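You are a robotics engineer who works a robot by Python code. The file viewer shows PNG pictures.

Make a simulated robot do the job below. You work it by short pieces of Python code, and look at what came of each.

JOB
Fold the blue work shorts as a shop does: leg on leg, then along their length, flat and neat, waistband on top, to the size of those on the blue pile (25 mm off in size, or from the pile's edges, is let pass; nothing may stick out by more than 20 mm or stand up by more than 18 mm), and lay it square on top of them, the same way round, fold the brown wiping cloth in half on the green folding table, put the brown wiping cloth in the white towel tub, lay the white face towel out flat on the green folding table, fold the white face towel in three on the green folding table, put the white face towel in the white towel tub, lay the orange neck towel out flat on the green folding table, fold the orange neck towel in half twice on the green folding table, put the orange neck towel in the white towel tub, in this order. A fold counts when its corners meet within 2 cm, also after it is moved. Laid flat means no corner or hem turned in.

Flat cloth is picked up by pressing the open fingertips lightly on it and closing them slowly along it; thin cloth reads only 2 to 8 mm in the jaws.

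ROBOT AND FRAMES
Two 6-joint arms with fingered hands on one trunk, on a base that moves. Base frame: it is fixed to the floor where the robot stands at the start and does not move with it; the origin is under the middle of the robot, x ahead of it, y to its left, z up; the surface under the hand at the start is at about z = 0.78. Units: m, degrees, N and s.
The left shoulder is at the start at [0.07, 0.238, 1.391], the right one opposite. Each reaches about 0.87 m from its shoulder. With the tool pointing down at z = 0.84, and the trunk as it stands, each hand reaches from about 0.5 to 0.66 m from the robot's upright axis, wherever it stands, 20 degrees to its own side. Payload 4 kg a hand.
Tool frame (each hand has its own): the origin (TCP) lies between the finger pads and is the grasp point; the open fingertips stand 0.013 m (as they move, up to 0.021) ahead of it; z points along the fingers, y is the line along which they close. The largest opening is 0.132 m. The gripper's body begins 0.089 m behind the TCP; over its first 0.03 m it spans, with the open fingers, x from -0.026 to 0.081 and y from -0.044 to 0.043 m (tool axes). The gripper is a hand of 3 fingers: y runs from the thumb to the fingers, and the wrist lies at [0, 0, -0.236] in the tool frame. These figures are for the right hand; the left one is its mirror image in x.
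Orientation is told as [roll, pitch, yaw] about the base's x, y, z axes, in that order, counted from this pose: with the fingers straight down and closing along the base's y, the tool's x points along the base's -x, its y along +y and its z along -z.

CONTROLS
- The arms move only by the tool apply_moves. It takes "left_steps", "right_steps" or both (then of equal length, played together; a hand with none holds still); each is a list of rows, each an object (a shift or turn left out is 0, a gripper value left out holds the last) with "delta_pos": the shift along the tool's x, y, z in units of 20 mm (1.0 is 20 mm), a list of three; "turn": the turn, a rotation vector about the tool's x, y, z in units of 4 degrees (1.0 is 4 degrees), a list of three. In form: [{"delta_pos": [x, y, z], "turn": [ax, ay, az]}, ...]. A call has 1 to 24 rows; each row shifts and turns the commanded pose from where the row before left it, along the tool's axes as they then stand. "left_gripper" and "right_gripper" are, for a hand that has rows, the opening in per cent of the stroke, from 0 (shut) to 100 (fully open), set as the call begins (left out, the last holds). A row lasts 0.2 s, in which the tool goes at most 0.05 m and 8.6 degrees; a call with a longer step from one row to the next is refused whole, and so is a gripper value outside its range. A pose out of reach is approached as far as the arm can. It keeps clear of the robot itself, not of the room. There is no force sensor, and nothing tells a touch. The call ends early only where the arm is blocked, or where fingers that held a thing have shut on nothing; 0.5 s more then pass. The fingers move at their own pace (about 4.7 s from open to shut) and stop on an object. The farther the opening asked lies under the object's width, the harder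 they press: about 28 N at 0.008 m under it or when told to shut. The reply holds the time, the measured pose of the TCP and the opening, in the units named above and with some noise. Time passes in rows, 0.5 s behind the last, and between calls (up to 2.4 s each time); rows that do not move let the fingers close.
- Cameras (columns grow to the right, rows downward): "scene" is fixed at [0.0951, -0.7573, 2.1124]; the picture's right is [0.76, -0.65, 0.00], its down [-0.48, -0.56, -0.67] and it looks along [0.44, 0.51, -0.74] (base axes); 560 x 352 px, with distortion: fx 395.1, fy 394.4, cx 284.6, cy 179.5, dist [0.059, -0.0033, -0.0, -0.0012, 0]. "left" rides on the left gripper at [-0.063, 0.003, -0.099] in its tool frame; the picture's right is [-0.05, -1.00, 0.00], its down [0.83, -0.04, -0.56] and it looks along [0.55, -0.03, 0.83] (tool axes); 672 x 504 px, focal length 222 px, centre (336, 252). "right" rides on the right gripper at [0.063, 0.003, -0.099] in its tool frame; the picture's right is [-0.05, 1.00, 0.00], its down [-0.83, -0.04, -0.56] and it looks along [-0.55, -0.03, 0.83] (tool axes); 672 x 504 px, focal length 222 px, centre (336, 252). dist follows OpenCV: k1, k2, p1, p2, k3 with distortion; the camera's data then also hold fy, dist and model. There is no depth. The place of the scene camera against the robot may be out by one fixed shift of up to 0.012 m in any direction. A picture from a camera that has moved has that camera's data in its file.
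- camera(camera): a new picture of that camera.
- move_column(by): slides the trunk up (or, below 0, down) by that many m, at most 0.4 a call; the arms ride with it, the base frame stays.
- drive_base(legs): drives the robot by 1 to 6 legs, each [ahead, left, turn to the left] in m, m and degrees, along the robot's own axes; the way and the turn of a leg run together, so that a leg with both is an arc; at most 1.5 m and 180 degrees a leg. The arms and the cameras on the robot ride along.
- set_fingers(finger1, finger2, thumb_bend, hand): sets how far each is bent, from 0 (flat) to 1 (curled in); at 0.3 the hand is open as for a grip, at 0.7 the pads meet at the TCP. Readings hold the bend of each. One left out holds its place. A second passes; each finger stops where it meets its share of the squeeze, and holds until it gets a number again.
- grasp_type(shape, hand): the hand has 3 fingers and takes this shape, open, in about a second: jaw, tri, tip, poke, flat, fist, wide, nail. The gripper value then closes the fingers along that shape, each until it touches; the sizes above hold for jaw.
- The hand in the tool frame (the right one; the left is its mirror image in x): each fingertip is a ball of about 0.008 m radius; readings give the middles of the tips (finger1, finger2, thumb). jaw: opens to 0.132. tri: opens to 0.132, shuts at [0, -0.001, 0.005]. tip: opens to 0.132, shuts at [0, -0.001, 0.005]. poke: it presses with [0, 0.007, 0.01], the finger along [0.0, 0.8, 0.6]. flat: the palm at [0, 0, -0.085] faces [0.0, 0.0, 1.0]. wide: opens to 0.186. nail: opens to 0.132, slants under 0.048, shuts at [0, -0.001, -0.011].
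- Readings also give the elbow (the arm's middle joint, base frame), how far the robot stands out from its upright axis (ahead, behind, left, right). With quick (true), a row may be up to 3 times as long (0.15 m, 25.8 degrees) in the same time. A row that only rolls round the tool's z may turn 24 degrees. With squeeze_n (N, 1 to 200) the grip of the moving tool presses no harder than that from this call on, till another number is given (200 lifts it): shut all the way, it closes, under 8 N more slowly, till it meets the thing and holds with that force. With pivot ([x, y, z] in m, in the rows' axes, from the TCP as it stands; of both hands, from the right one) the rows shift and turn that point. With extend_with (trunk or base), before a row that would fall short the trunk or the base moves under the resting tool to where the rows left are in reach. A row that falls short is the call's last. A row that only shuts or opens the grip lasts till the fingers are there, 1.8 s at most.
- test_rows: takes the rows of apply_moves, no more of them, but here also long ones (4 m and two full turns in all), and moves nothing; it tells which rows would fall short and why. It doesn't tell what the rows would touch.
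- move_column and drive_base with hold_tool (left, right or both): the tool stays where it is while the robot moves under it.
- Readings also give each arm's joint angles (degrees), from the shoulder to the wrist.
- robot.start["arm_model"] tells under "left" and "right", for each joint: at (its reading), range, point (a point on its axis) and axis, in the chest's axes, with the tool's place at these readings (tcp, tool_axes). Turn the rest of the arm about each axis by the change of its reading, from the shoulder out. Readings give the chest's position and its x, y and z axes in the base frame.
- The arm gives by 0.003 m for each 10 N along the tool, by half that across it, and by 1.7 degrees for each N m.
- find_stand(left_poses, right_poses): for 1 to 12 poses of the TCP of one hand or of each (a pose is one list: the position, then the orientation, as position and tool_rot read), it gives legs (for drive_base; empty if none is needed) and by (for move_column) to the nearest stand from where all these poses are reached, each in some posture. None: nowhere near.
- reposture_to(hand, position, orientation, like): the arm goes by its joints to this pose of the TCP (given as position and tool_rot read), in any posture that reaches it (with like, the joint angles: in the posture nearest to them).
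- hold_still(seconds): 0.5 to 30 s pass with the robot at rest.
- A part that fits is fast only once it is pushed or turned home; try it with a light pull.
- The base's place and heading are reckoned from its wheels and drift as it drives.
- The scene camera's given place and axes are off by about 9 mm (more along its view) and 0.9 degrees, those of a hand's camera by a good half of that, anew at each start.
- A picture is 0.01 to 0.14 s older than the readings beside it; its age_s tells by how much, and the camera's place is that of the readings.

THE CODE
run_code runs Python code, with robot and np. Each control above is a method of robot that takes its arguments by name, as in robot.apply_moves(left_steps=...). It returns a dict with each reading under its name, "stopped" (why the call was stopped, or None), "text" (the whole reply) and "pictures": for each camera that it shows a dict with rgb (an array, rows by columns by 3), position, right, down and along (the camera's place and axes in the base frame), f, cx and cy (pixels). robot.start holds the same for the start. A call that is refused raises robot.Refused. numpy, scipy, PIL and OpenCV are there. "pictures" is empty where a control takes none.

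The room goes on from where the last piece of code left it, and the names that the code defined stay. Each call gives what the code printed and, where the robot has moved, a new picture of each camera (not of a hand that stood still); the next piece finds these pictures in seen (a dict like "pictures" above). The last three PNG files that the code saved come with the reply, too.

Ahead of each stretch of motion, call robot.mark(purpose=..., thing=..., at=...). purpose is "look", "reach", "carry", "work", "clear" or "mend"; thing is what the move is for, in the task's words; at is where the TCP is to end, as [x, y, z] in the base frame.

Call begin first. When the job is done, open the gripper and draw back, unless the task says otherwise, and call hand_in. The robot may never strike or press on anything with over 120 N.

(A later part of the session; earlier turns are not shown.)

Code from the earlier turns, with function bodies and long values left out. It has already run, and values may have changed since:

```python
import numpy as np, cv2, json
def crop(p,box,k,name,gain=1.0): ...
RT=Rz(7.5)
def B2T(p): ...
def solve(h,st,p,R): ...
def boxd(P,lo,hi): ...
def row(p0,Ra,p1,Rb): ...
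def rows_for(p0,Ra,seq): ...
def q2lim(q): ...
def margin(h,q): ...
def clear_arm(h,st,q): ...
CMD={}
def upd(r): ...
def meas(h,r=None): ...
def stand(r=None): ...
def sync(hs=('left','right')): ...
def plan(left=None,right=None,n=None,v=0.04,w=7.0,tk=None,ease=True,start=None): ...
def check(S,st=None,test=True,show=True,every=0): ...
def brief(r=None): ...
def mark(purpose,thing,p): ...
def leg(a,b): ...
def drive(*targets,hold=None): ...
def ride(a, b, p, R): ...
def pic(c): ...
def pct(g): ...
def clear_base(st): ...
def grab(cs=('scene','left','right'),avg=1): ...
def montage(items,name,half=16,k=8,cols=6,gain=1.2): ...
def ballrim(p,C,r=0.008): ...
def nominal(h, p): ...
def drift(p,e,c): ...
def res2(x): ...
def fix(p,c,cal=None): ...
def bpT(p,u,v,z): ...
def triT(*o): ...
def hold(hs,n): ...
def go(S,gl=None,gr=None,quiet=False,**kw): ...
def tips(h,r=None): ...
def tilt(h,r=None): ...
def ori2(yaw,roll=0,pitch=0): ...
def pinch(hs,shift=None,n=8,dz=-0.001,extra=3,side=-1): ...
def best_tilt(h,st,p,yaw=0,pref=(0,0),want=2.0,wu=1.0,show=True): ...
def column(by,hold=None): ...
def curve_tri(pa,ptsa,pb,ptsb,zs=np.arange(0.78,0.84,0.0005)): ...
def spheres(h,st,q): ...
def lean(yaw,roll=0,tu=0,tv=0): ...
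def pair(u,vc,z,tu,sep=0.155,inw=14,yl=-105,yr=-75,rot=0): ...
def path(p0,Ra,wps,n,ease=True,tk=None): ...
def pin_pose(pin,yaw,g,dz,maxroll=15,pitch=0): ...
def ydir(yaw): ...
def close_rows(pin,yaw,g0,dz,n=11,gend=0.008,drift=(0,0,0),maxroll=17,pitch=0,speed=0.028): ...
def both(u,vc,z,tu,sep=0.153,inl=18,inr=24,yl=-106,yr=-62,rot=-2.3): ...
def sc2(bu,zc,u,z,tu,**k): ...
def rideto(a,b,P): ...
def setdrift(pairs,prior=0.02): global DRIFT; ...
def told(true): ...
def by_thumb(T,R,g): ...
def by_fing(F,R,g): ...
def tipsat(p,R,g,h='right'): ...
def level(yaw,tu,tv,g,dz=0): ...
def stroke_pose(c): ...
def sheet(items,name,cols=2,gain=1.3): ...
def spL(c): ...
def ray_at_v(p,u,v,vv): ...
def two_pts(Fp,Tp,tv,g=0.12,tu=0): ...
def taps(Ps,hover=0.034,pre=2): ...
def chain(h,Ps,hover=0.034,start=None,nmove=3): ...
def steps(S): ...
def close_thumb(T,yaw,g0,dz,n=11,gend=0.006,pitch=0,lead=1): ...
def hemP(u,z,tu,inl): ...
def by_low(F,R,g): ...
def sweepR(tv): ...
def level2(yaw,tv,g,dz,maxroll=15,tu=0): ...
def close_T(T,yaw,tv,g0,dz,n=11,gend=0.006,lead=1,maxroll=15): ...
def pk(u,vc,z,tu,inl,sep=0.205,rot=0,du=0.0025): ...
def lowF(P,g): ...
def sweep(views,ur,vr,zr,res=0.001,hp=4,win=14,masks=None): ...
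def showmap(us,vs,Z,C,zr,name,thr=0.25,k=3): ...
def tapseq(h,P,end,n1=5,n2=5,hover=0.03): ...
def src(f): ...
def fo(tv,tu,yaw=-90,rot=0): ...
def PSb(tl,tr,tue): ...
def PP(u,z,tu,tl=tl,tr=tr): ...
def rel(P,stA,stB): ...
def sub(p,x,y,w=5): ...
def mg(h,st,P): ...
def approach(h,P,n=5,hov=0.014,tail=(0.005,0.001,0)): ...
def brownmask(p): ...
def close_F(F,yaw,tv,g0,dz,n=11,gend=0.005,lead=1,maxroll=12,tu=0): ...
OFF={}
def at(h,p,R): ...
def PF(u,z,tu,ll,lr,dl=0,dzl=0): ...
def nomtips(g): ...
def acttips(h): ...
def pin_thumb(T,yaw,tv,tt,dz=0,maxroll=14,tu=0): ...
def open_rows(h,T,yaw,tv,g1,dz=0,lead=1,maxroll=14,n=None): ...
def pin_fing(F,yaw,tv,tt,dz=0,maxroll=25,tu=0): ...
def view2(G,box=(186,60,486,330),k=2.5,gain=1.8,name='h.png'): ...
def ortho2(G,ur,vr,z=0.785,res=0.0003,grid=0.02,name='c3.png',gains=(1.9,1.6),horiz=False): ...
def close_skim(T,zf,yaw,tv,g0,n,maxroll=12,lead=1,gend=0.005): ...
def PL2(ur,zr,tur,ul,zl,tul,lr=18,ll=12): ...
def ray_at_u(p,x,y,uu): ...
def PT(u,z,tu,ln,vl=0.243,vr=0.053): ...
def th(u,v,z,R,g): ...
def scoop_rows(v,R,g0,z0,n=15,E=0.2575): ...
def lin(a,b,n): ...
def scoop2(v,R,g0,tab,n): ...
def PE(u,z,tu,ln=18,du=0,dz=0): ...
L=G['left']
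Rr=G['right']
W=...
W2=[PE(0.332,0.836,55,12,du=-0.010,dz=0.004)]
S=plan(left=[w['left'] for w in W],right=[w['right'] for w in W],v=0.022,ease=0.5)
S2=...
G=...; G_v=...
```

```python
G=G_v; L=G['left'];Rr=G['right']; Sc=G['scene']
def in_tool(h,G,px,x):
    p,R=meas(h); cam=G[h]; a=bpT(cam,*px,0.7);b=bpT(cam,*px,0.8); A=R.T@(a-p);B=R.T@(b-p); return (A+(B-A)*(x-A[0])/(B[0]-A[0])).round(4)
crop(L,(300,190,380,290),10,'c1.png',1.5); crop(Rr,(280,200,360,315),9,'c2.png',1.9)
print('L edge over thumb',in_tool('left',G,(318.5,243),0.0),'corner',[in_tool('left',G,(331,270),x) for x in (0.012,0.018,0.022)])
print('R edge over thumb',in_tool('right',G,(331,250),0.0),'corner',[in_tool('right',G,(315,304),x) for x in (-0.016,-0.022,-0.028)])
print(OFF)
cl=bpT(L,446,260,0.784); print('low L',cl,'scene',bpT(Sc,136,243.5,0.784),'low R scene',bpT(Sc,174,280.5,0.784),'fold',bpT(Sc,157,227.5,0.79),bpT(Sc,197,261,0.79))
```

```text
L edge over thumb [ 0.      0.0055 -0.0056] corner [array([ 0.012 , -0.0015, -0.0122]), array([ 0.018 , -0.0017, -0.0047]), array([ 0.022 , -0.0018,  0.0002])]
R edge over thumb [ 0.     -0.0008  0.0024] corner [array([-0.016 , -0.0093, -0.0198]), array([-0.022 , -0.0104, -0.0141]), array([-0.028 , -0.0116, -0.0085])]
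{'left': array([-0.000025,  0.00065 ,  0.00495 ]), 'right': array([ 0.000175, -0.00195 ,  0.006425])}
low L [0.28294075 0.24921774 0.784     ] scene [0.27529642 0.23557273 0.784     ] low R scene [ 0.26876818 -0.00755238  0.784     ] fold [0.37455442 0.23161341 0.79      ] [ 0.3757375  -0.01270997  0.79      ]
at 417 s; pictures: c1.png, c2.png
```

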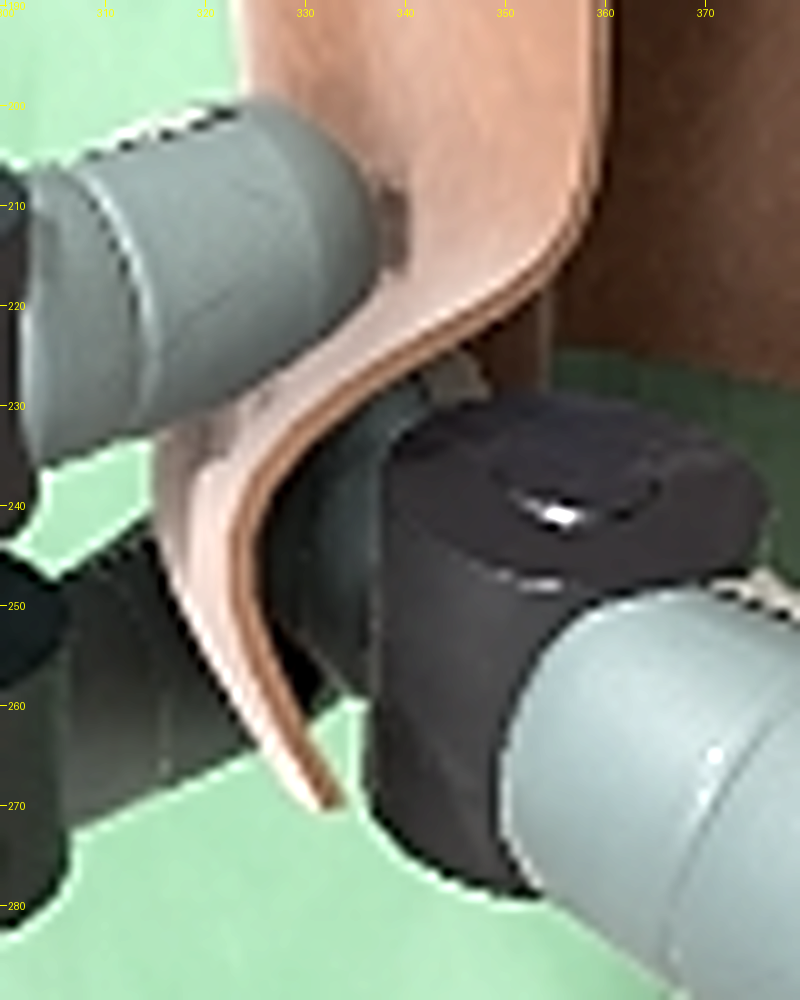

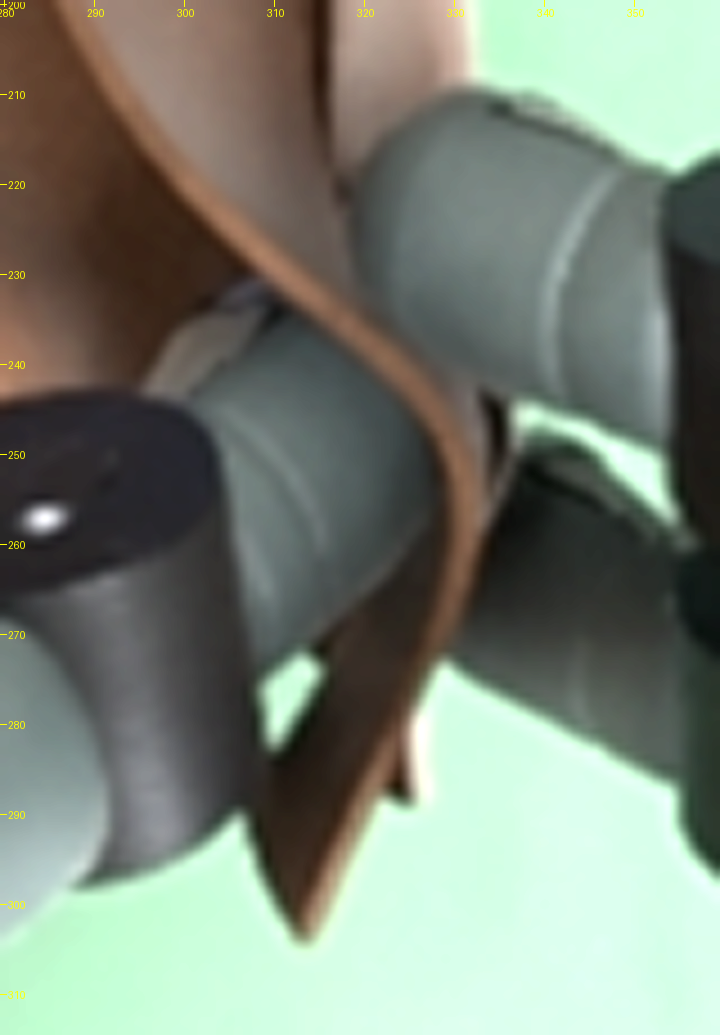

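```python
CO={'left':np.array([0.017,-0.002,-0.006]),'right':np.array([-0.025,-0.011,-0.011])}
tg={'left':np.array([0.283+0.012,0.2475]),'right':np.array([0.2765+0.012,0.0075])}
fin={}
for h,ln in (('left',-9),('right',9)):
    R=fo(ln,43); p=np.r_[tg[h]-(R@CO[h])[:2],0.8155]; fin[h]=(p,R); print(h,p.round(4),(p+R@OFF[h]).round(4),(p+R@CO[h]).round(4),mg(h,stand(),fin[h]))
S=plan(left=[fin['left']],right=[fin['right']],n=5)
rel_={}
for h in S:
    p,R=fin[h]; T0=p+R@acttips(h)[2]; rows=[]
    for i in range(9):
        g=min(0.04,0.0056*(i+0.5)); k=max(0,i-1)/7
        rows.append(by_thumb([T0[0]-0.004-0.062*k**1.3,T0[1],T0[2]-0.003],R,g))
    rel_[h]=rows
print([np.round(r[0],3).tolist() for r in rel_['right']])
check(rel_,st=stand())
if check(S):
    go(S,quiet=True)
    mark('clear','brown wiping cloth',rel_['right'][-1][0])
    go(rel_,gl=pct(0.04),gr=pct(0.04))
    G=grab(avg=4); G_w=G; sheet([G['left']['rgb'],G['right']['rgb']],'h.png',gain=1.5)
    ortho2(G,(0.22,0.44),(-0.03,0.30),0.784,0.0004,0.02)
    crop(G['scene'],(110,190,230,310),8,'c2.png',1.5)
```

```text
left [0.2987 0.2298 0.8155] [0.3025 0.229  0.8124] [0.295  0.2475 0.8165] ([9.0, 20.0, 67.0], 0.124)
right [0.3013 0.0339 0.8155] [0.3042 0.0351 0.8095] [0.2885 0.0075 0.8131] ([10.0, 21.0, 67.0], 0.123)
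[[0.3, 0.033, 0.814], [0.302, 0.033, 0.816], [0.299, 0.033, 0.818], [0.293, 0.033, 0.82], [0.287, 0.033, 0.822], [0.28, 0.033, 0.824], [0.272, 0.033, 0.826], [0.262, 0.033, 0.827], [0.251, 0.033, 0.827]]
rows 9 tight: {'left j2': (4.049, 8), 'right j2': (4.887, 8)}
rows 5 tight: {'left j2': (9.285, 3), 'right j2': (10.257, 3)}
every row is in reach
left at [0.2524 0.2295 0.8304] off cmd mm [-0.1 -0.  -0.3] gap 0.041 bend [0.58, 0.58, 0.58] q [43.0, -12.9, 0.0, 62.5, -4.0, -62.5, 1.5]
right at [0.2514 0.034  0.8263] off cmd mm [ 0.3  0.5 -0.5] gap 0.041 bend [0.58, 0.58, 0.58] q [41.7, -11.5, 0.0, 64.4, -3.2, -62.8, 1.4]
stand [-0.522  0.134  0.4    1.153] clock 422.6 stopped None
at 423 s; pictures: scene, right, left, h.png, c3.png, c2.png
```

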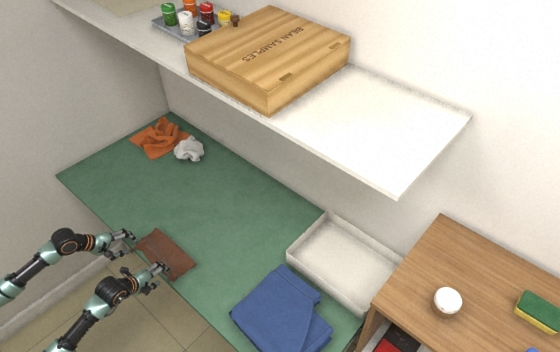

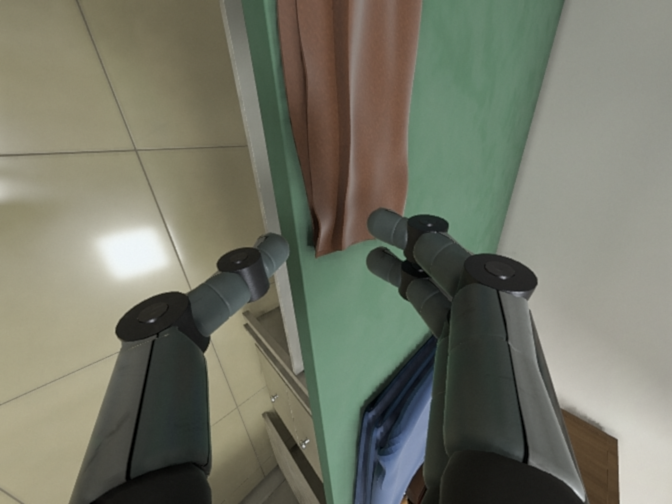

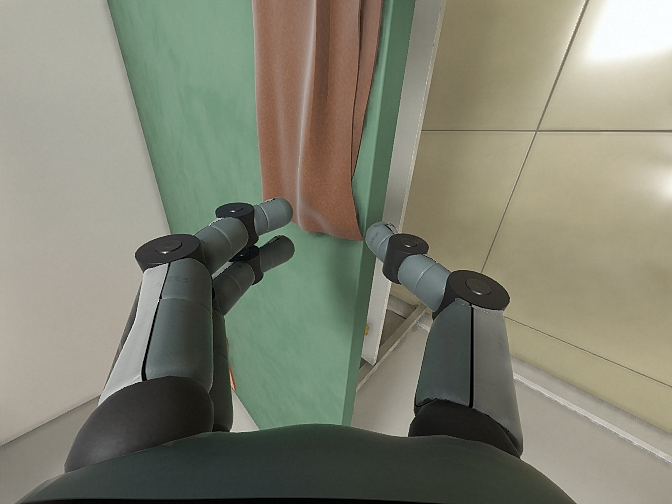

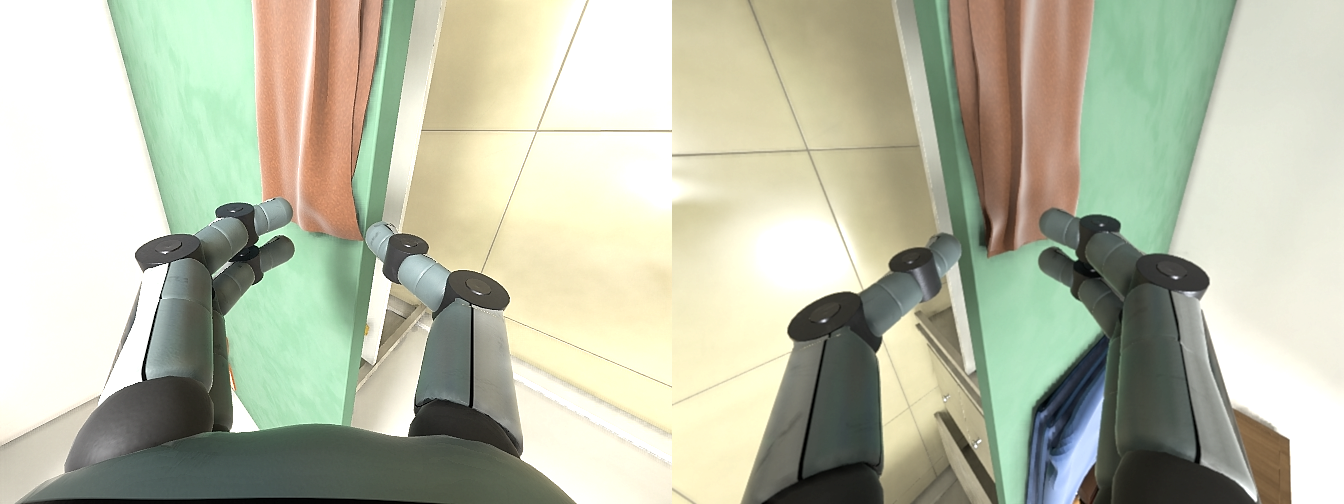

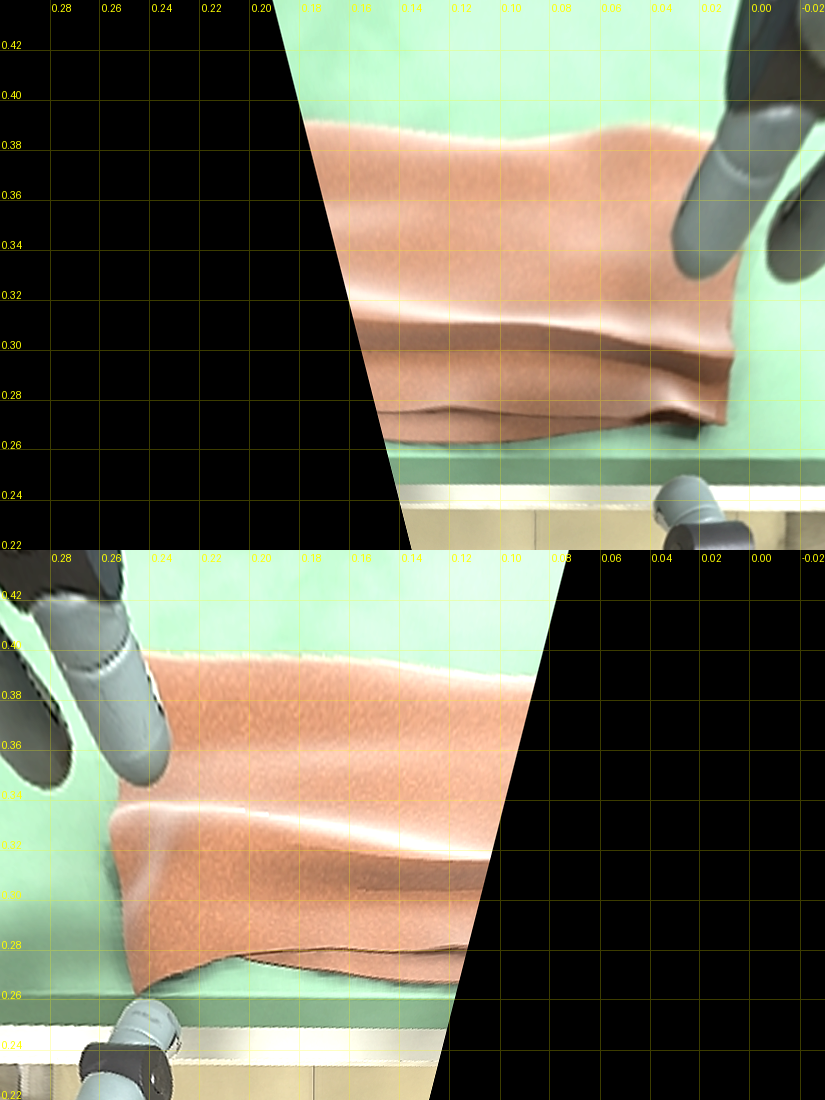

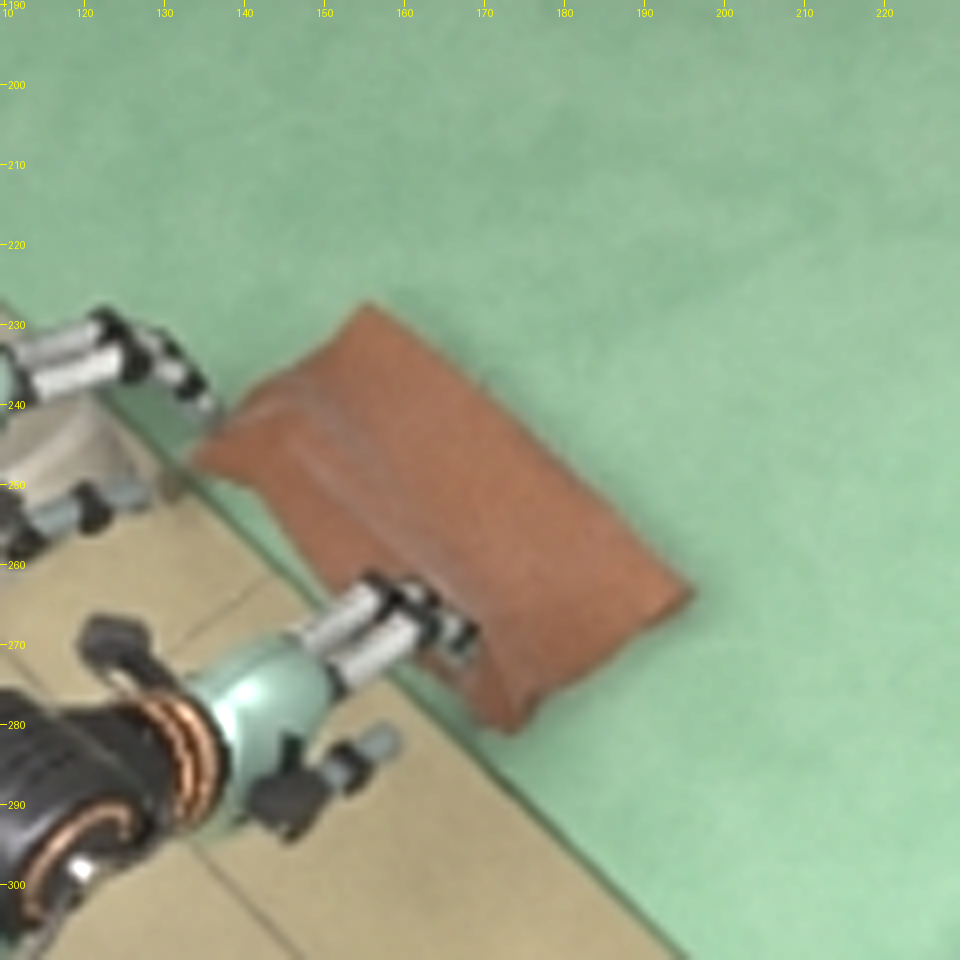

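```python
R=fo(-18,43); g=0.041
def bl(u,v,z,R=R,g=g): return by_low([u,v,z],R,g)
rows=path(*CMD['left'],[bl(0.2695,0.239,0.803)],5,True,None)+[bl(0.2695,0.239,0.794),bl(0.2695,0.239,0.7897),bl(0.272,0.239,0.7895),bl(0.277,0.2395,0.7897),bl(0.282,0.240,0.790),bl(0.2825,0.240,0.790),bl(0.2825,0.240,0.797)]
rows+=path(*rows[-1],[bl(0.29,0.236,0.835,fo(-14,40))],4,True,None)
S={'left':rows}; print(steps(S),tipsat(*rows[9],g).round(4))
if check(S):
    mark('work','brown wiping cloth',rows[9][0])
    go(S)
    G=grab(avg=5); G_x=G
    ortho2(G,(0.24,0.42),(-0.02,0.28),0.784,0.0003,0.02)
    crop(G['scene'],(120,210,210,295),10,'c2.png',1.5)
```

```text
{'left': (np.float64(0.013), np.float64(2.4))} [[0.282  0.24   0.79  ]
 [0.2769 0.2172 0.7954]
 [0.2371 0.2289 0.7545]]
rows 16 tight: {'left j2': (4.471, 0)}
every row is in reach
left at [0.2634 0.2259 0.8227] off cmd mm [-0.1  0.4 -0.2] gap 0.0397 bend [0.58, 0.58, 0.58] q [48.0, -10.1, 0.0, 53.7, 4.9, -61.5, -1.2]
right at [0.2512 0.034  0.8261] off cmd mm [ 0.1  0.5 -0.7] gap 0.041 bend [0.58, 0.58, 0.58] q [41.6, -11.5, 0.0, 64.5, -3.2, -62.8, 1.4]
stand [-0.522  0.134  0.4    1.153] clock 426.3 stopped None
at 426 s; pictures: scene, left, c3.png, c2.png
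```

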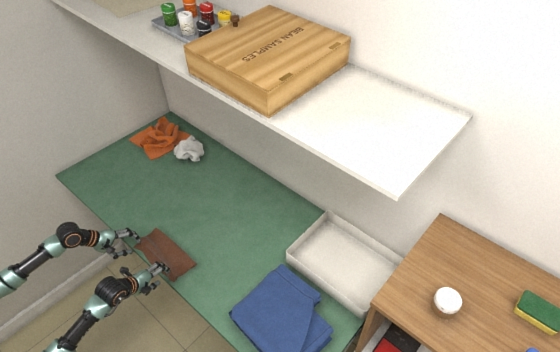

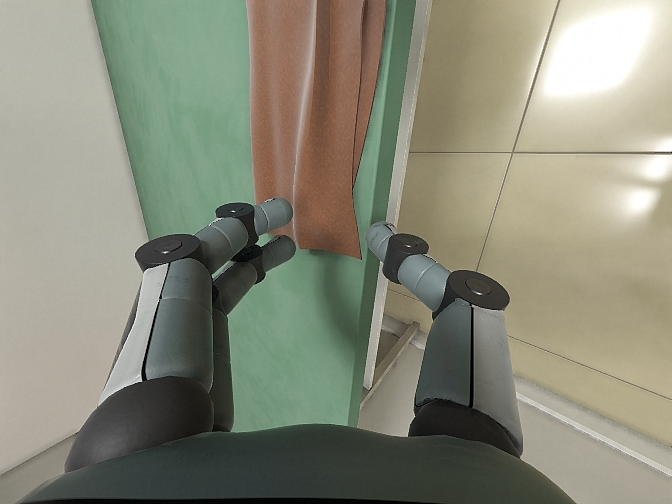

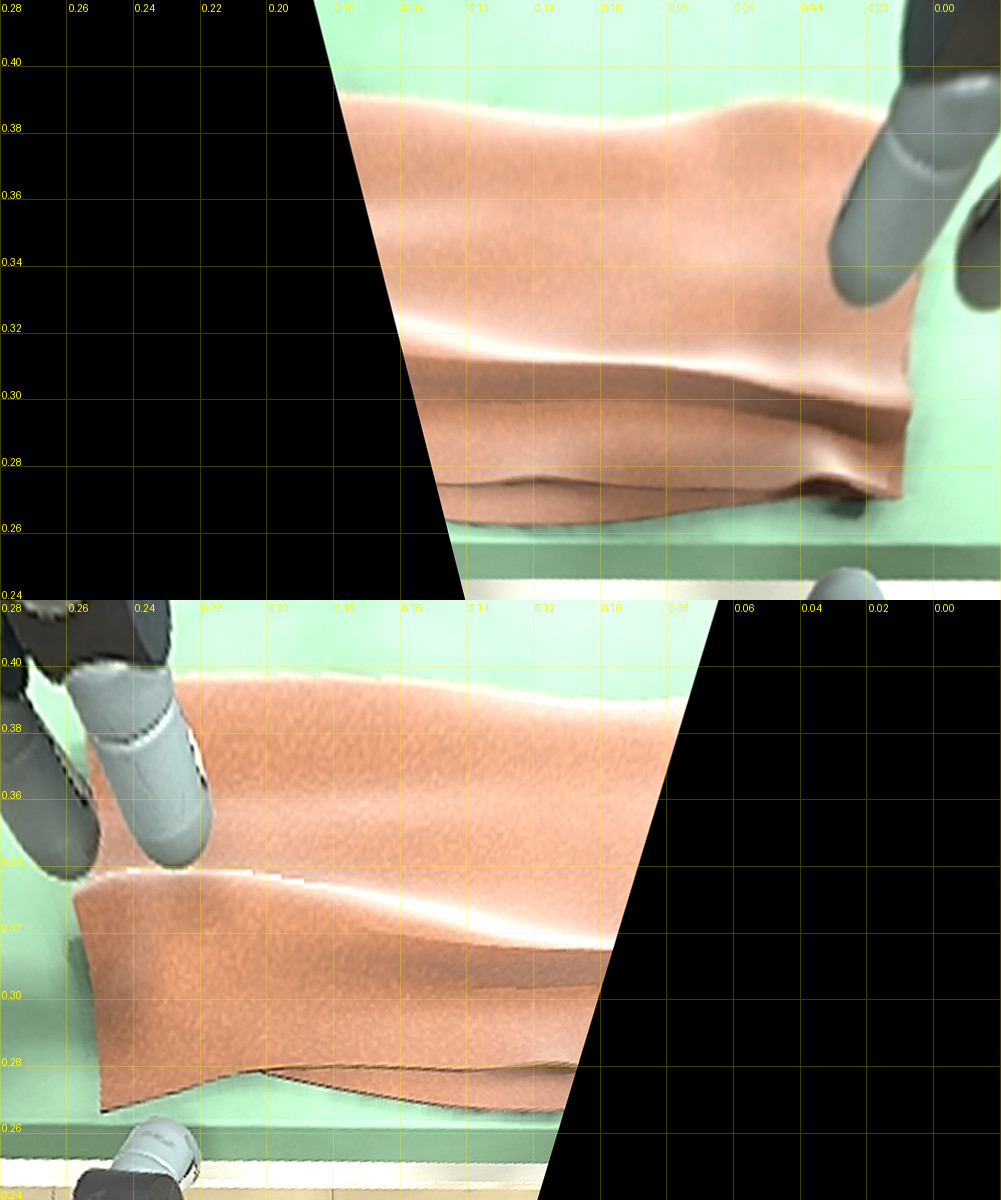

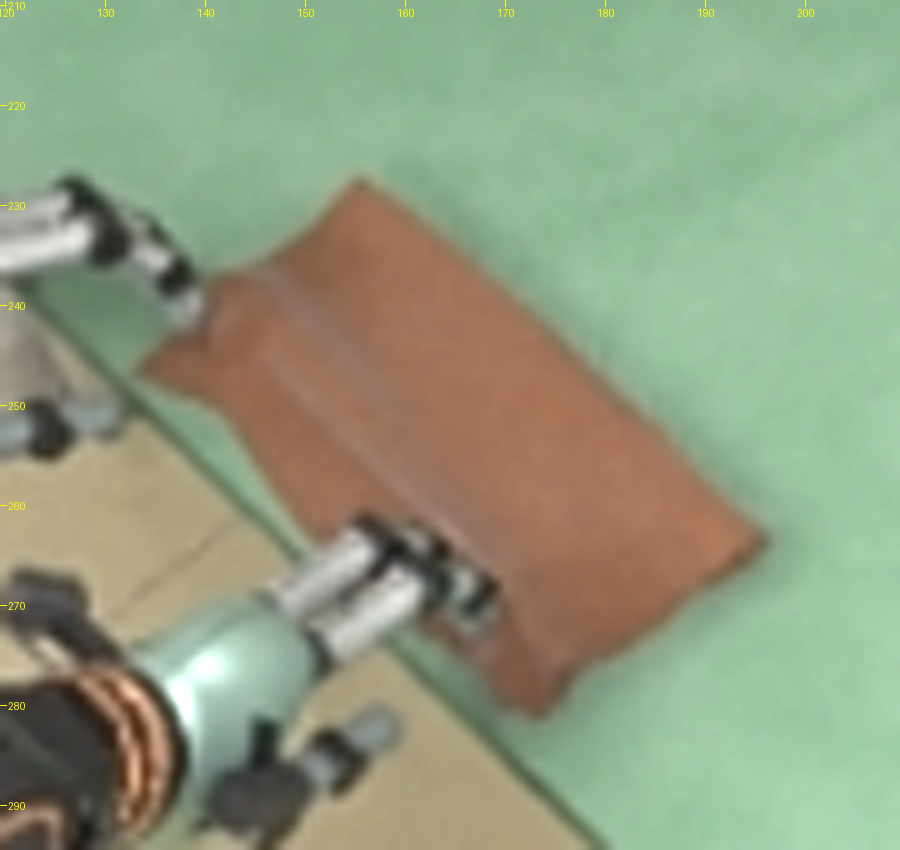

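```python
def cam_tool(h,G):
    p,R=meas(h); c=G[h]; return R.T@(B2T(c['position'])-p),np.array([R.T@(RT.T@np.asarray(c[k])) for k in ('right','down','along')]),c
CT={h:cam_tool(h,G_x) for h in ('left','right')}
def px_tool(h,px,x):
    o,A,c=CT[h]; d=np.array([(px[0]-c['cx'])/c['f'],(px[1]-c['cy'])/c['f'],1])@A; return (o+d*(x-o[0])/d[0]).round(4)
for g,dip,pip,fd,fp in [(0.0,(357,237),(420,275),(285,210),(223,242)),(0.029,(400,242),(470,284),(246,209),(181,246)),(0.041,(409,242),(479,286),(234,208),(167,248)),(0.0605,(426,245),(494,292),(214,210),(148,252)),(0.0787,(441,246),(502,294),(198,211),(133,256))]:
    print(g,'thumb DIP',px_tool('left',dip,-0.010),'PIP',px_tool('left',pip,-0.011),'finger DIP',px_tool('left',fd,-0.022),'PIP',px_tool('left',fp,-0.023))
```

```text
0.0 thumb DIP [-0.01   -0.0119 -0.015 ] PIP [-0.011  -0.0322 -0.0418] finger DIP [-0.022   0.0196 -0.0161] PIP [-0.023   0.0332 -0.0444]
0.029 thumb DIP [-0.01   -0.0311 -0.0178] PIP [-0.011  -0.0485 -0.0456] finger DIP [-0.022   0.0354 -0.017 ] PIP [-0.023   0.0441 -0.0476]
0.041 thumb DIP [-0.01   -0.0353 -0.0174] PIP [-0.011  -0.0512 -0.0465] finger DIP [-0.022   0.0404 -0.0166] PIP [-0.023   0.0473 -0.0489]
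0.0605 thumb DIP [-0.01   -0.0424 -0.0193] PIP [-0.011  -0.0548 -0.0492] finger DIP [-0.022   0.0473 -0.0195] PIP [-0.023   0.051  -0.0513]
0.0787 thumb DIP [-0.01   -0.049  -0.0196] PIP [-0.011 -0.057 -0.05 ] finger DIP [-0.022   0.0527 -0.0211] PIP [-0.023   0.0535 -0.0534]
at 426 s; pictures: none, as the robot has not moved
```

```python
_g=np.array([0,0.029,0.041,0.0605,0.0787,0.10,0.132])
_TD=np.array([[-0.016,-0.015],[-0.0311,-0.0178],[-0.0353,-0.0174],[-0.0424,-0.0193],[-0.049,-0.0196],[-0.057,-0.020],[-0.068,-0.021]])
_TP=np.array([[-0.034,-0.042],[-0.0485,-0.0456],[-0.0512,-0.0465],[-0.0548,-0.0492],[-0.057,-0.05],[-0.060,-0.051],[-0.062,-0.052]])
_FD=np.array([[0.022,-0.016],[0.0354,-0.017],[0.0404,-0.0166],[0.0473,-0.0195],[0.0527,-0.0211],[0.059,-0.021],[0.069,-0.021]])
_FP=np.array([[0.036,-0.044],[0.0441,-0.0476],[0.0473,-0.0489],[0.051,-0.0513],[0.0535,-0.0534],[0.056,-0.054],[0.06,-0.054]])
def hand_pts(h,p,R,g,tips_=False):
    I=lambda A:[np.interp(g,_g,A[:,0]),np.interp(g,_g,A[:,1])]
    t=nomtips(g); P=[];r=[]
    chains=[[t[2],[0,*I(_TD)],[0,*I(_TP)],[0,-0.030,-0.092]]]+[[t[k],[x,*I(_FD)],[x,*I(_FP)],[x,0.030,-0.092]] for k,x in((0,0.012),(1,-0.012))]
    for c in chains:
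        c=np.array(c,float)
        for j,(r0,r1) in enumerate(((0.008,0.0095),(0.0095,0.012),(0.012,0.013))):
            for s_ in (0,0.33,0.66,1):
                if j==0 and s_<0.5 and not tips_: continue
                P.append(c[j]*(1-s_)+c[j+1]*s_); r.append(r0+(r1-r0)*s_)
    sg=1 if h=='right' else -1
    for y in(-0.02,0,0.02): P.append([0,y,-0.112]); r.append(0.028)
    P.append([sg*0.063,0,-0.105]); r.append(0.02)
    return p+np.array(P)@R.T,np.array(r)
def hand_clear(h,p,R,g,box):
    P,r=hand_pts(h,p,R,g); return float((boxd(P,*box)-r).min())
SLAB=([0.2575,-0.6,0.757],[0.95,0.9,0.781])
g=0.092; vF={'left':0.238,'right':0.020}; LN={'left':-13,'right':13}
def fpose(h,u,z,tu,g=g): return by_low([u,vF[h],z],fo(LN[h],tu),g)
for tu in (48,54,60):
    for u,z in ((0.356,0.790),(0.356,0.806),(0.33,0.81)):
        P=fpose('right',u,z,tu); print(tu,u,z,round(hand_clear('right',*P,g,SLAB),4),tipsat(*P,g)[2].round(3),mg('right',stand(),P))
for tu in (72,77):
    P=fpose('right',0.289,0.790,tu); print(tu,round(hand_clear('right',*P,g,SLAB),4),tipsat(*P,g).round(3).tolist(),solve('right',stand(),*P).round(0),solve('left',stand(),*fpose('left',0.289,0.79,tu)).round(0))
```

```text
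48 0.356 0.79 0.0096 [0.281 0.031 0.712] None
48 0.356 0.806 -0.0026 [0.281 0.031 0.728] None
48 0.33 0.81 0.0108 [0.255 0.031 0.732] ([10.0, 27.0, 74.0], 0.087)
54 0.356 0.79 0.0084 [0.29  0.031 0.705] None
54 0.356 0.806 0.0027 [0.29  0.031 0.721] None
54 0.33 0.81 0.0125 [0.264 0.031 0.725] ([9.0, 28.0, 81.0], 0.078)
60 0.356 0.79 0.0081 [0.299 0.031 0.698] None
60 0.356 0.806 0.0023 [0.299 0.031 0.714] None
60 0.33 0.81 0.0166 [0.273 0.031 0.718] ([9.0, 26.0, 90.0], 0.07)
72 0.0072 [[0.284, 0.043, 0.792], [0.289, 0.02, 0.79], [0.252, 0.031, 0.688]] [ 32.  -8.  46.  41. -10. -45.] [ 34. -10.  44.  42.  -9. -48.]
77 0.0058 [[0.284, 0.043, 0.791], [0.289, 0.02, 0.79], [0.261, 0.031, 0.686]] [  35.   -8.   39.  113.   -7. -118.] [  36.   -9.   35.  123.   -8. -130.]
at 426 s; pictures: none, as the robot has not moved
```

```python
for zc in (1.06,1.0,0.95):
  for du in (0,-0.015):
   for ln in (13,19):
    st=stand()+[du,0,0,0]; st[3]=zc; LN={'left':-ln,'right':ln}; out=[]
    for u,z,tu,gg in ((0.356,0.806,56,0.092),(0.356,0.79,56,0.092),(0.32,0.79,66,0.092),(0.289,0.79,76,0.092),(0.289,0.79,76,0.05),(0.25,0.79,66,0.004)):
        Q=[solve(h,st,*fpose(h,u,z,tu,gg)) for h in ('left','right')]
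        out.append(None if Q[0] is None or Q[1] is None else (round(min(margin(h,q)[1] for h,q in zip(('left','right'),Q))),round(min(q[2] for q in Q)),round(Q[0][4]),round(Q[0][3])))
    print(zc,du,ln,out)
```

```text
1.06 0 13 [(9, 43, -40, 6), (9, 40, -37, 7), (5, 57, -31, 8), (2, 63, -19, 17), (2, 65, -22, 14), (-1, 80, -44, 4)]
1.06 0 19 [(12, 42, -41, 19), (12, 38, -38, 21), (8, 56, -33, 24), (5, 62, -23, 37), (5, 64, -26, 32), (3, 80, -46, 16)]
1.06 -0.015 13 [(11, 32, -35, 8), (11, 27, -31, 9), (6, 50, -28, 9), (3, 57, -17, 19), (4, 59, -20, 15), (1, 76, -42, 4)]
1.06 -0.015 19 [(14, 30, -35, 22), (14, 24, -31, 25), (9, 49, -30, 26), (7, 56, -21, 40), (7, 58, -24, 35), (4, 75, -44, 17)]
1.0 0 13 [(9, 51, -49, 4), (9, 49, -47, 5), (4, 65, -40, 5), (1, 73, -29, 9), (1, 73, -32, 8), (-1, 86, -53, 1)]
1.0 0 19 [(12, 50, -50, 16), (12, 48, -47, 16), (8, 65, -42, 18), (5, 72, -32, 25), (5, 73, -34, 23), (3, 85, -54, 13)]
1.0 -0.015 13 [(10, 42, -45, 5), (11, 40, -43, 6), (6, 60, -38, 6), (3, 68, -27, 10), (3, 68, -30, 9), (1, 81, -51, 2)]
1.0 -0.015 19 [(13, 41, -46, 17), (13, 39, -43, 18), (9, 59, -39, 19), (6, 67, -30, 26), (6, 68, -32, 24), (5, 81, -52, 13)]
0.95 0 13 [(9, 54, -56, 4), (9, 53, -54, 4), (4, 70, -48, 3), (1, 78, -37, 6), (1, 78, -39, 5), (0, 88, -60, 0)]
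0.95 0 19 [(12, 53, -56, 14), (12, 52, -54, 15), (8, 69, -49, 15), (4, 77, -39, 20), (5, 78, -41, 18), (4, 88, -61, 11)]
0.95 -0.015 13 [(11, 46, -52, 5), (11, 45, -50, 5), (6, 65, -45, 4), (2, 73, -35, 7), (3, 74, -37, 6), (1, 84, -58, 1)]
0.95 -0.015 19 [(13, 45, -52, 16), (13, 44, -50, 16), (9, 64, -46, 16), (6, 73, -37, 21), (6, 73, -39, 19), (5, 84, -59, 12)]
at 426 s; pictures: none, as the robot has not moved
```

```python
LN={'left':-17,'right':17}; g=0.092
mark('reach','brown wiping cloth',fpose('right',0.356,0.79,57)[0])
column(-0.15,hold='both')
S={}
for h in ('left','right'):
    a=path(*CMD[h],[fpose(h,0.275,0.822,60)],8,True,None)
    b=path(*a[-1],[fpose(h,0.325,0.812,61),fpose(h,0.352,0.803,58),fpose(h,0.356,0.795,57)],8,0.6,None)
    S[h]=a+b+[fpose(h,0.356,0.7915,57),fpose(h,0.356,0.790,57)]
print(steps(S),[round(hand_clear('right',*P,min(g,0.04+0.0056*(i+0.5)),SLAB),3) for i,P in enumerate(S['right'])])
if check(S):
    go(S,gl=pct(g),gr=pct(g)); print(tips('left'),tips('right'))
    G=grab(('left','right'),avg=2); sheet([G['left']['rgb'],G['right']['rgb']],'h.png',gain=1.5)
```

```text
left at [0.2635 0.2253 0.8239] off cmd mm [0. 0. 0.] gap 0.0397 bend [0.58, 0.58, 0.58] q [58.6, -11.0, 0.0, 62.6, 3.9, -80.6, 2.5]
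right at [0.251  0.0339 0.8267] off cmd mm [0. 0. 0.] gap 0.041 bend [0.58, 0.58, 0.58] q [53.3, -12.5, 0.0, 72.5, -3.7, -82.4, 2.9]
stand [-0.522  0.134  0.4    1.001] clock 429.1 stopped None
{'left': (np.float64(0.015), np.float64(3.4)), 'right': (np.float64(0.015), np.float64(3.1))} [0.038, 0.036, 0.035, 0.036, 0.038, 0.04, 0.04, 0.039, 0.039, 0.032, 0.023, 0.018, 0.015, 0.011, 0.006, 0.007, 0.009, 0.009]
rows 18 tight: {'left j2': (3.224, 7), 'right j2': (5.235, 5), 'left table': (0.039, 17), 'right table': (0.039, 17)}
every row is in reach
left at [0.3202 0.2286 0.7486] off cmd mm [ 0.3  0.6 -1. ] gap 0.0925 bend [0.42, 0.41, 0.42] q [52.2, -8.4, 0.0, 50.7, 12.6, -46.3, -9.8]
right at [0.3198 0.0299 0.7497] off cmd mm [-0.1 -0.1  0.1] gap 0.088 bend [0.42, 0.42, 0.44] q [51.2, -6.3, 0.0, 53.2, 14.2, -48.1, -9.8]
stand [-0.523  0.134  0.4    1.001] clock 433.6 stopped None
[[0.3506 0.2164 0.7926]
 [0.3573 0.2389 0.7902]
 [0.293  0.2278 0.7002]] [[0.3509 0.0426 0.7952]
 [0.3566 0.0192 0.7901]
 [0.293  0.0313 0.7018]]
at 434 s; pictures: scene, right, left, h.png
```

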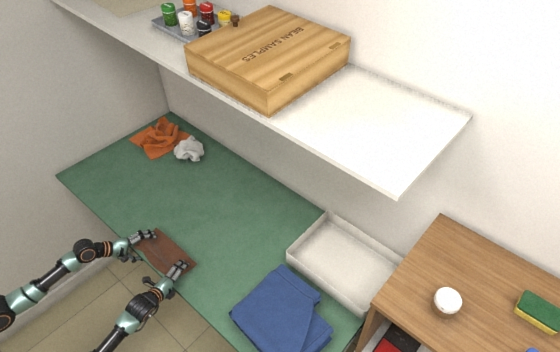

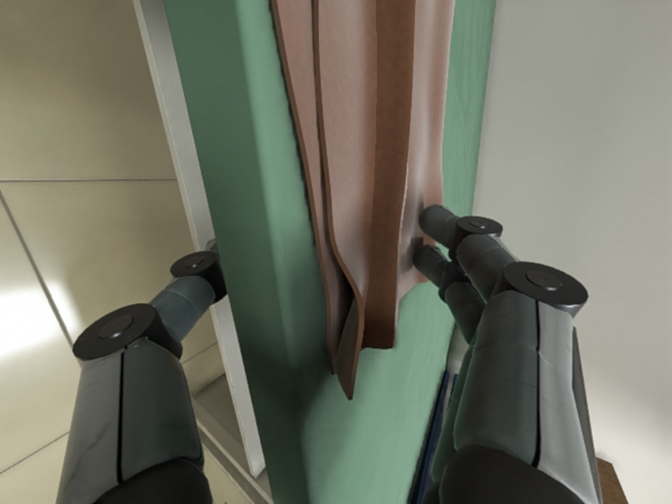

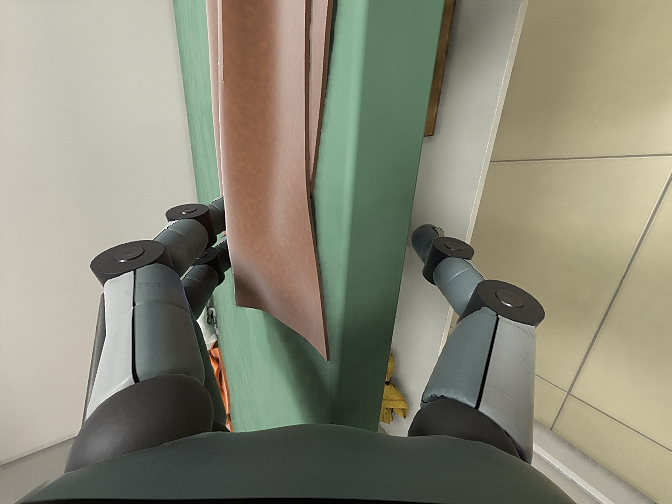

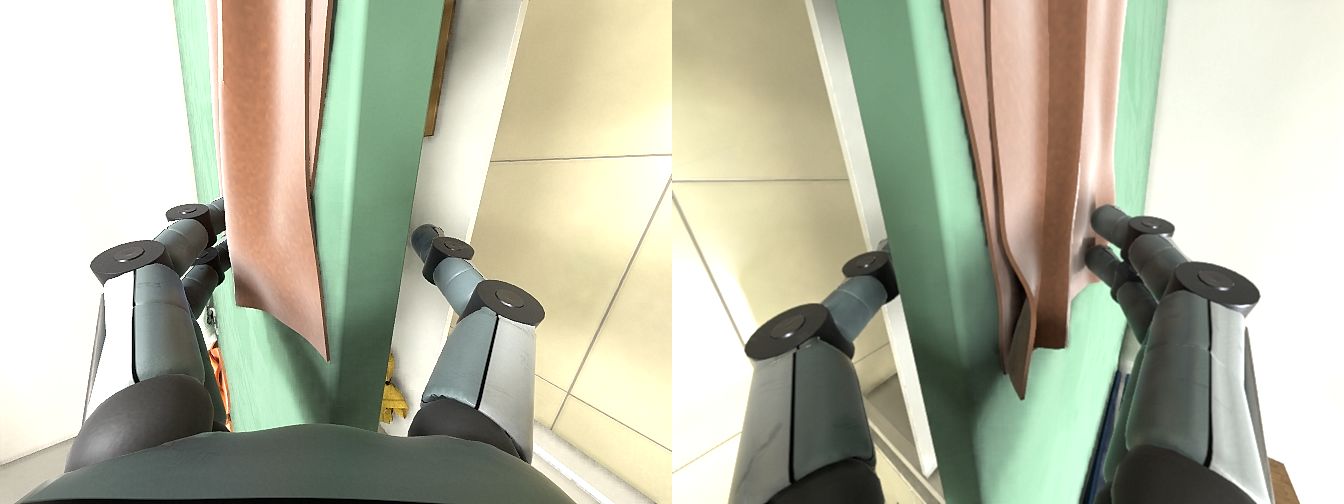

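```python
g=0.090
S={h:[fpose(h,0.356,0.789,57,g)]+[fpose(h,0.356-0.067*k,0.789,57+19*k,g) for k in (1-np.cos(np.pi*np.arange(1,12)/11))/2*0.6+np.arange(1,12)/11*0.4] for h in ('left','right')}
print(steps(S),[round(hand_clear('right',*P,g,SLAB),3) for P in S['right']])
if check(S):
    mark('work','brown wiping cloth',S['right'][-1][0])
    go(S); print(tips('left'),tips('right'))
    G=grab(avg=3); G_y=G; sheet([G['left']['rgb'],G['right']['rgb']],'h.png',gain=1.5)
    crop(G['scene'],(110,210,210,305),10,'c2.png',1.5)
```

```text
{'left': (np.float64(0.006), np.float64(2.3)), 'right': (np.float64(0.006), np.float64(2.3))} [0.008, 0.01, 0.009, 0.009, 0.009, 0.008, 0.007, 0.007, 0.006, 0.006, 0.006, 0.005]
rows 12 tight: {'left j2': (3.437, 11), 'left table': (0.039, 0), 'right table': (0.039, 0), 'right j2': (5.166, 11)}
every row is in reach
left at [0.2688 0.229  0.7397] off cmd mm [ 0.5  1.  -0.4] gap 0.0922 bend [0.42, 0.42, 0.42] q [31.2, -10.1, 0.0, 72.8, 20.2, -30.9, -25.2]
right at [0.2675 0.0295 0.7395] off cmd mm [-0.7 -0.5 -0.6] gap 0.0886 bend [0.42, 0.42, 0.44] q [30.3, -7.9, 0.0, 74.9, 21.0, -32.3, -23.5]
stand [-0.523  0.134  0.4    1.001] clock 436.4 stopped None
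[[0.2833 0.2165 0.7912]
 [0.2899 0.2392 0.7899]
 [0.2588 0.2285 0.6851]] [[0.2823 0.0422 0.7926]
 [0.2892 0.0188 0.7896]
 [0.2576 0.0309 0.6855]]
at 437 s; pictures: scene, right, left, h.png, c2.png
```

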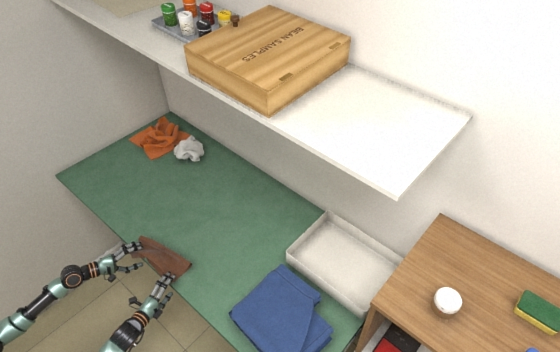

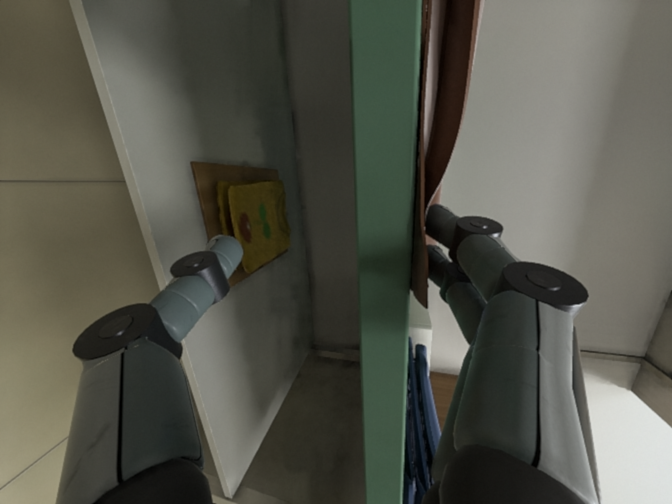

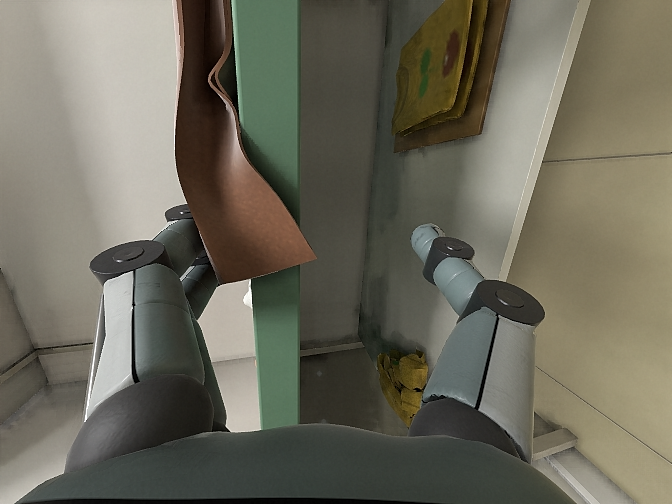

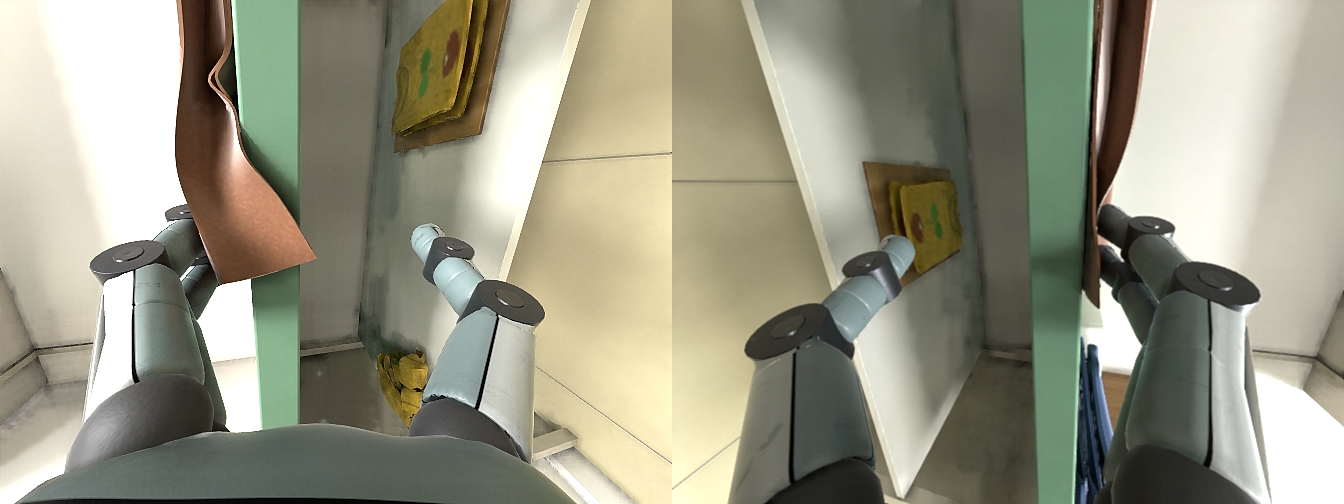

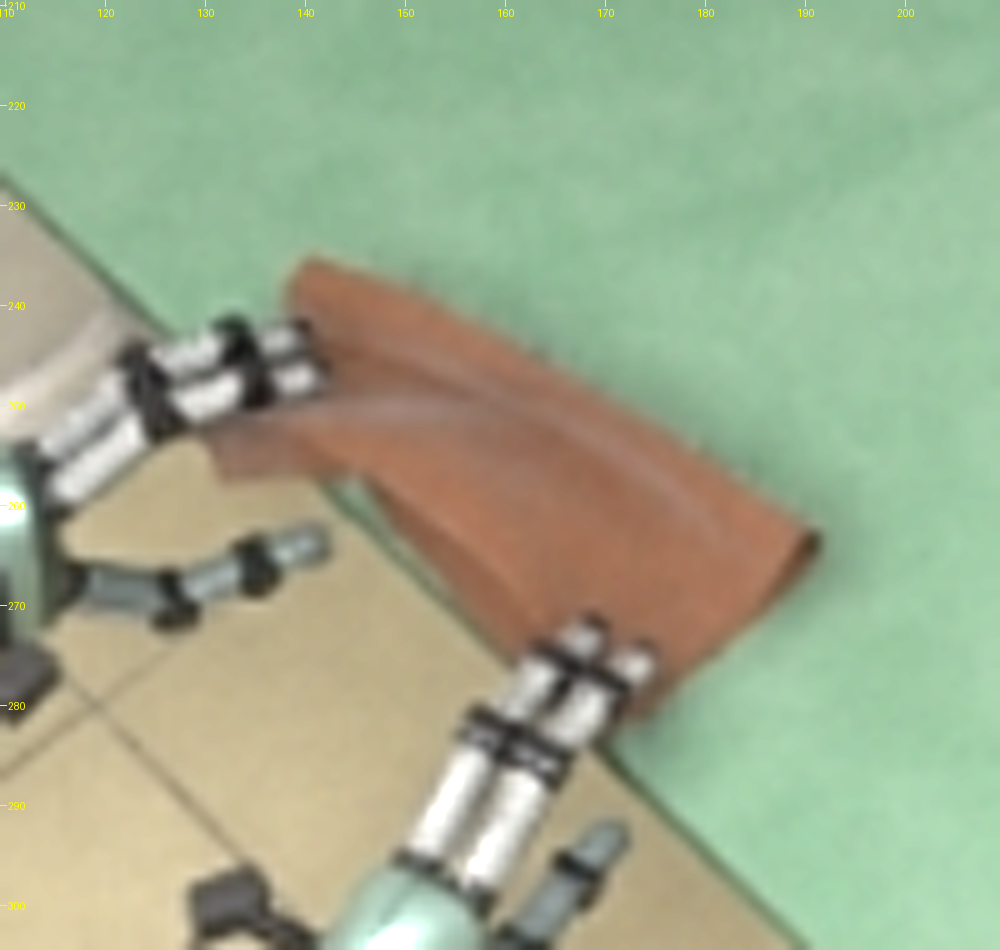

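```python
h='right'
a=path(*CMD[h],[fpose(h,0.292,0.806,75,g),fpose(h,0.325,0.809,65,g),fpose(h,0.352,0.801,58,g),fpose(h,0.355,0.793,57,g)],11,0.6,None)
S={h:a+[fpose(h,0.355,0.788,57,g),fpose(h,0.355,0.7855,57,g)]}
S['left']=path(*CMD['left'],[fpose('left',0.289,0.786,76,g)],3,True,None); S['left']+=[S['left'][-1]]*(len(S[h])-3)
print(steps(S),[round(hand_clear('right',*P,g,SLAB),3) for P in S['right']])
if check(S):
    mark('mend','brown wiping cloth',S[h][-1][0])
    go(S); print(tips('left'),tips('right'))
```

```text
{'right': (np.float64(0.009), np.float64(2.9)), 'left': (np.float64(0.001), np.float64(0.0))} [0.012, 0.02, 0.024, 0.026, 0.027, 0.023, 0.019, 0.014, 0.008, 0.006, 0.008, 0.009, 0.006]
rows 13 tight: {'left j2': (3.502, 0), 'right j2': (5.243, 0), 'right table': (0.037, 12)}
every row is in reach
left at [0.2687 0.2289 0.7392] off cmd mm [0.4 0.9 2.1] gap 0.0925 bend [0.42, 0.42, 0.42] q [31.1, -10.1, 0.0, 72.5, 20.6, -30.3, -25.6]
right at [0.3188 0.0294 0.7465] off cmd mm [-0.7 -0.6  0.5] gap 0.089 bend [0.42, 0.41, 0.44] q [50.9, -6.3, 0.0, 53.0, 14.4, -47.5, -10.2]
stand [-0.524  0.134  0.4    1.001] clock 439.7 stopped None
[[0.2829 0.2165 0.7908]
 [0.2895 0.2393 0.7895]
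 [0.259  0.2283 0.6845]] [[0.3496 0.0422 0.7921]
 [0.3561 0.0196 0.789 ]
 [0.2921 0.0308 0.6985]]
at 440 s; pictures: scene, right
```

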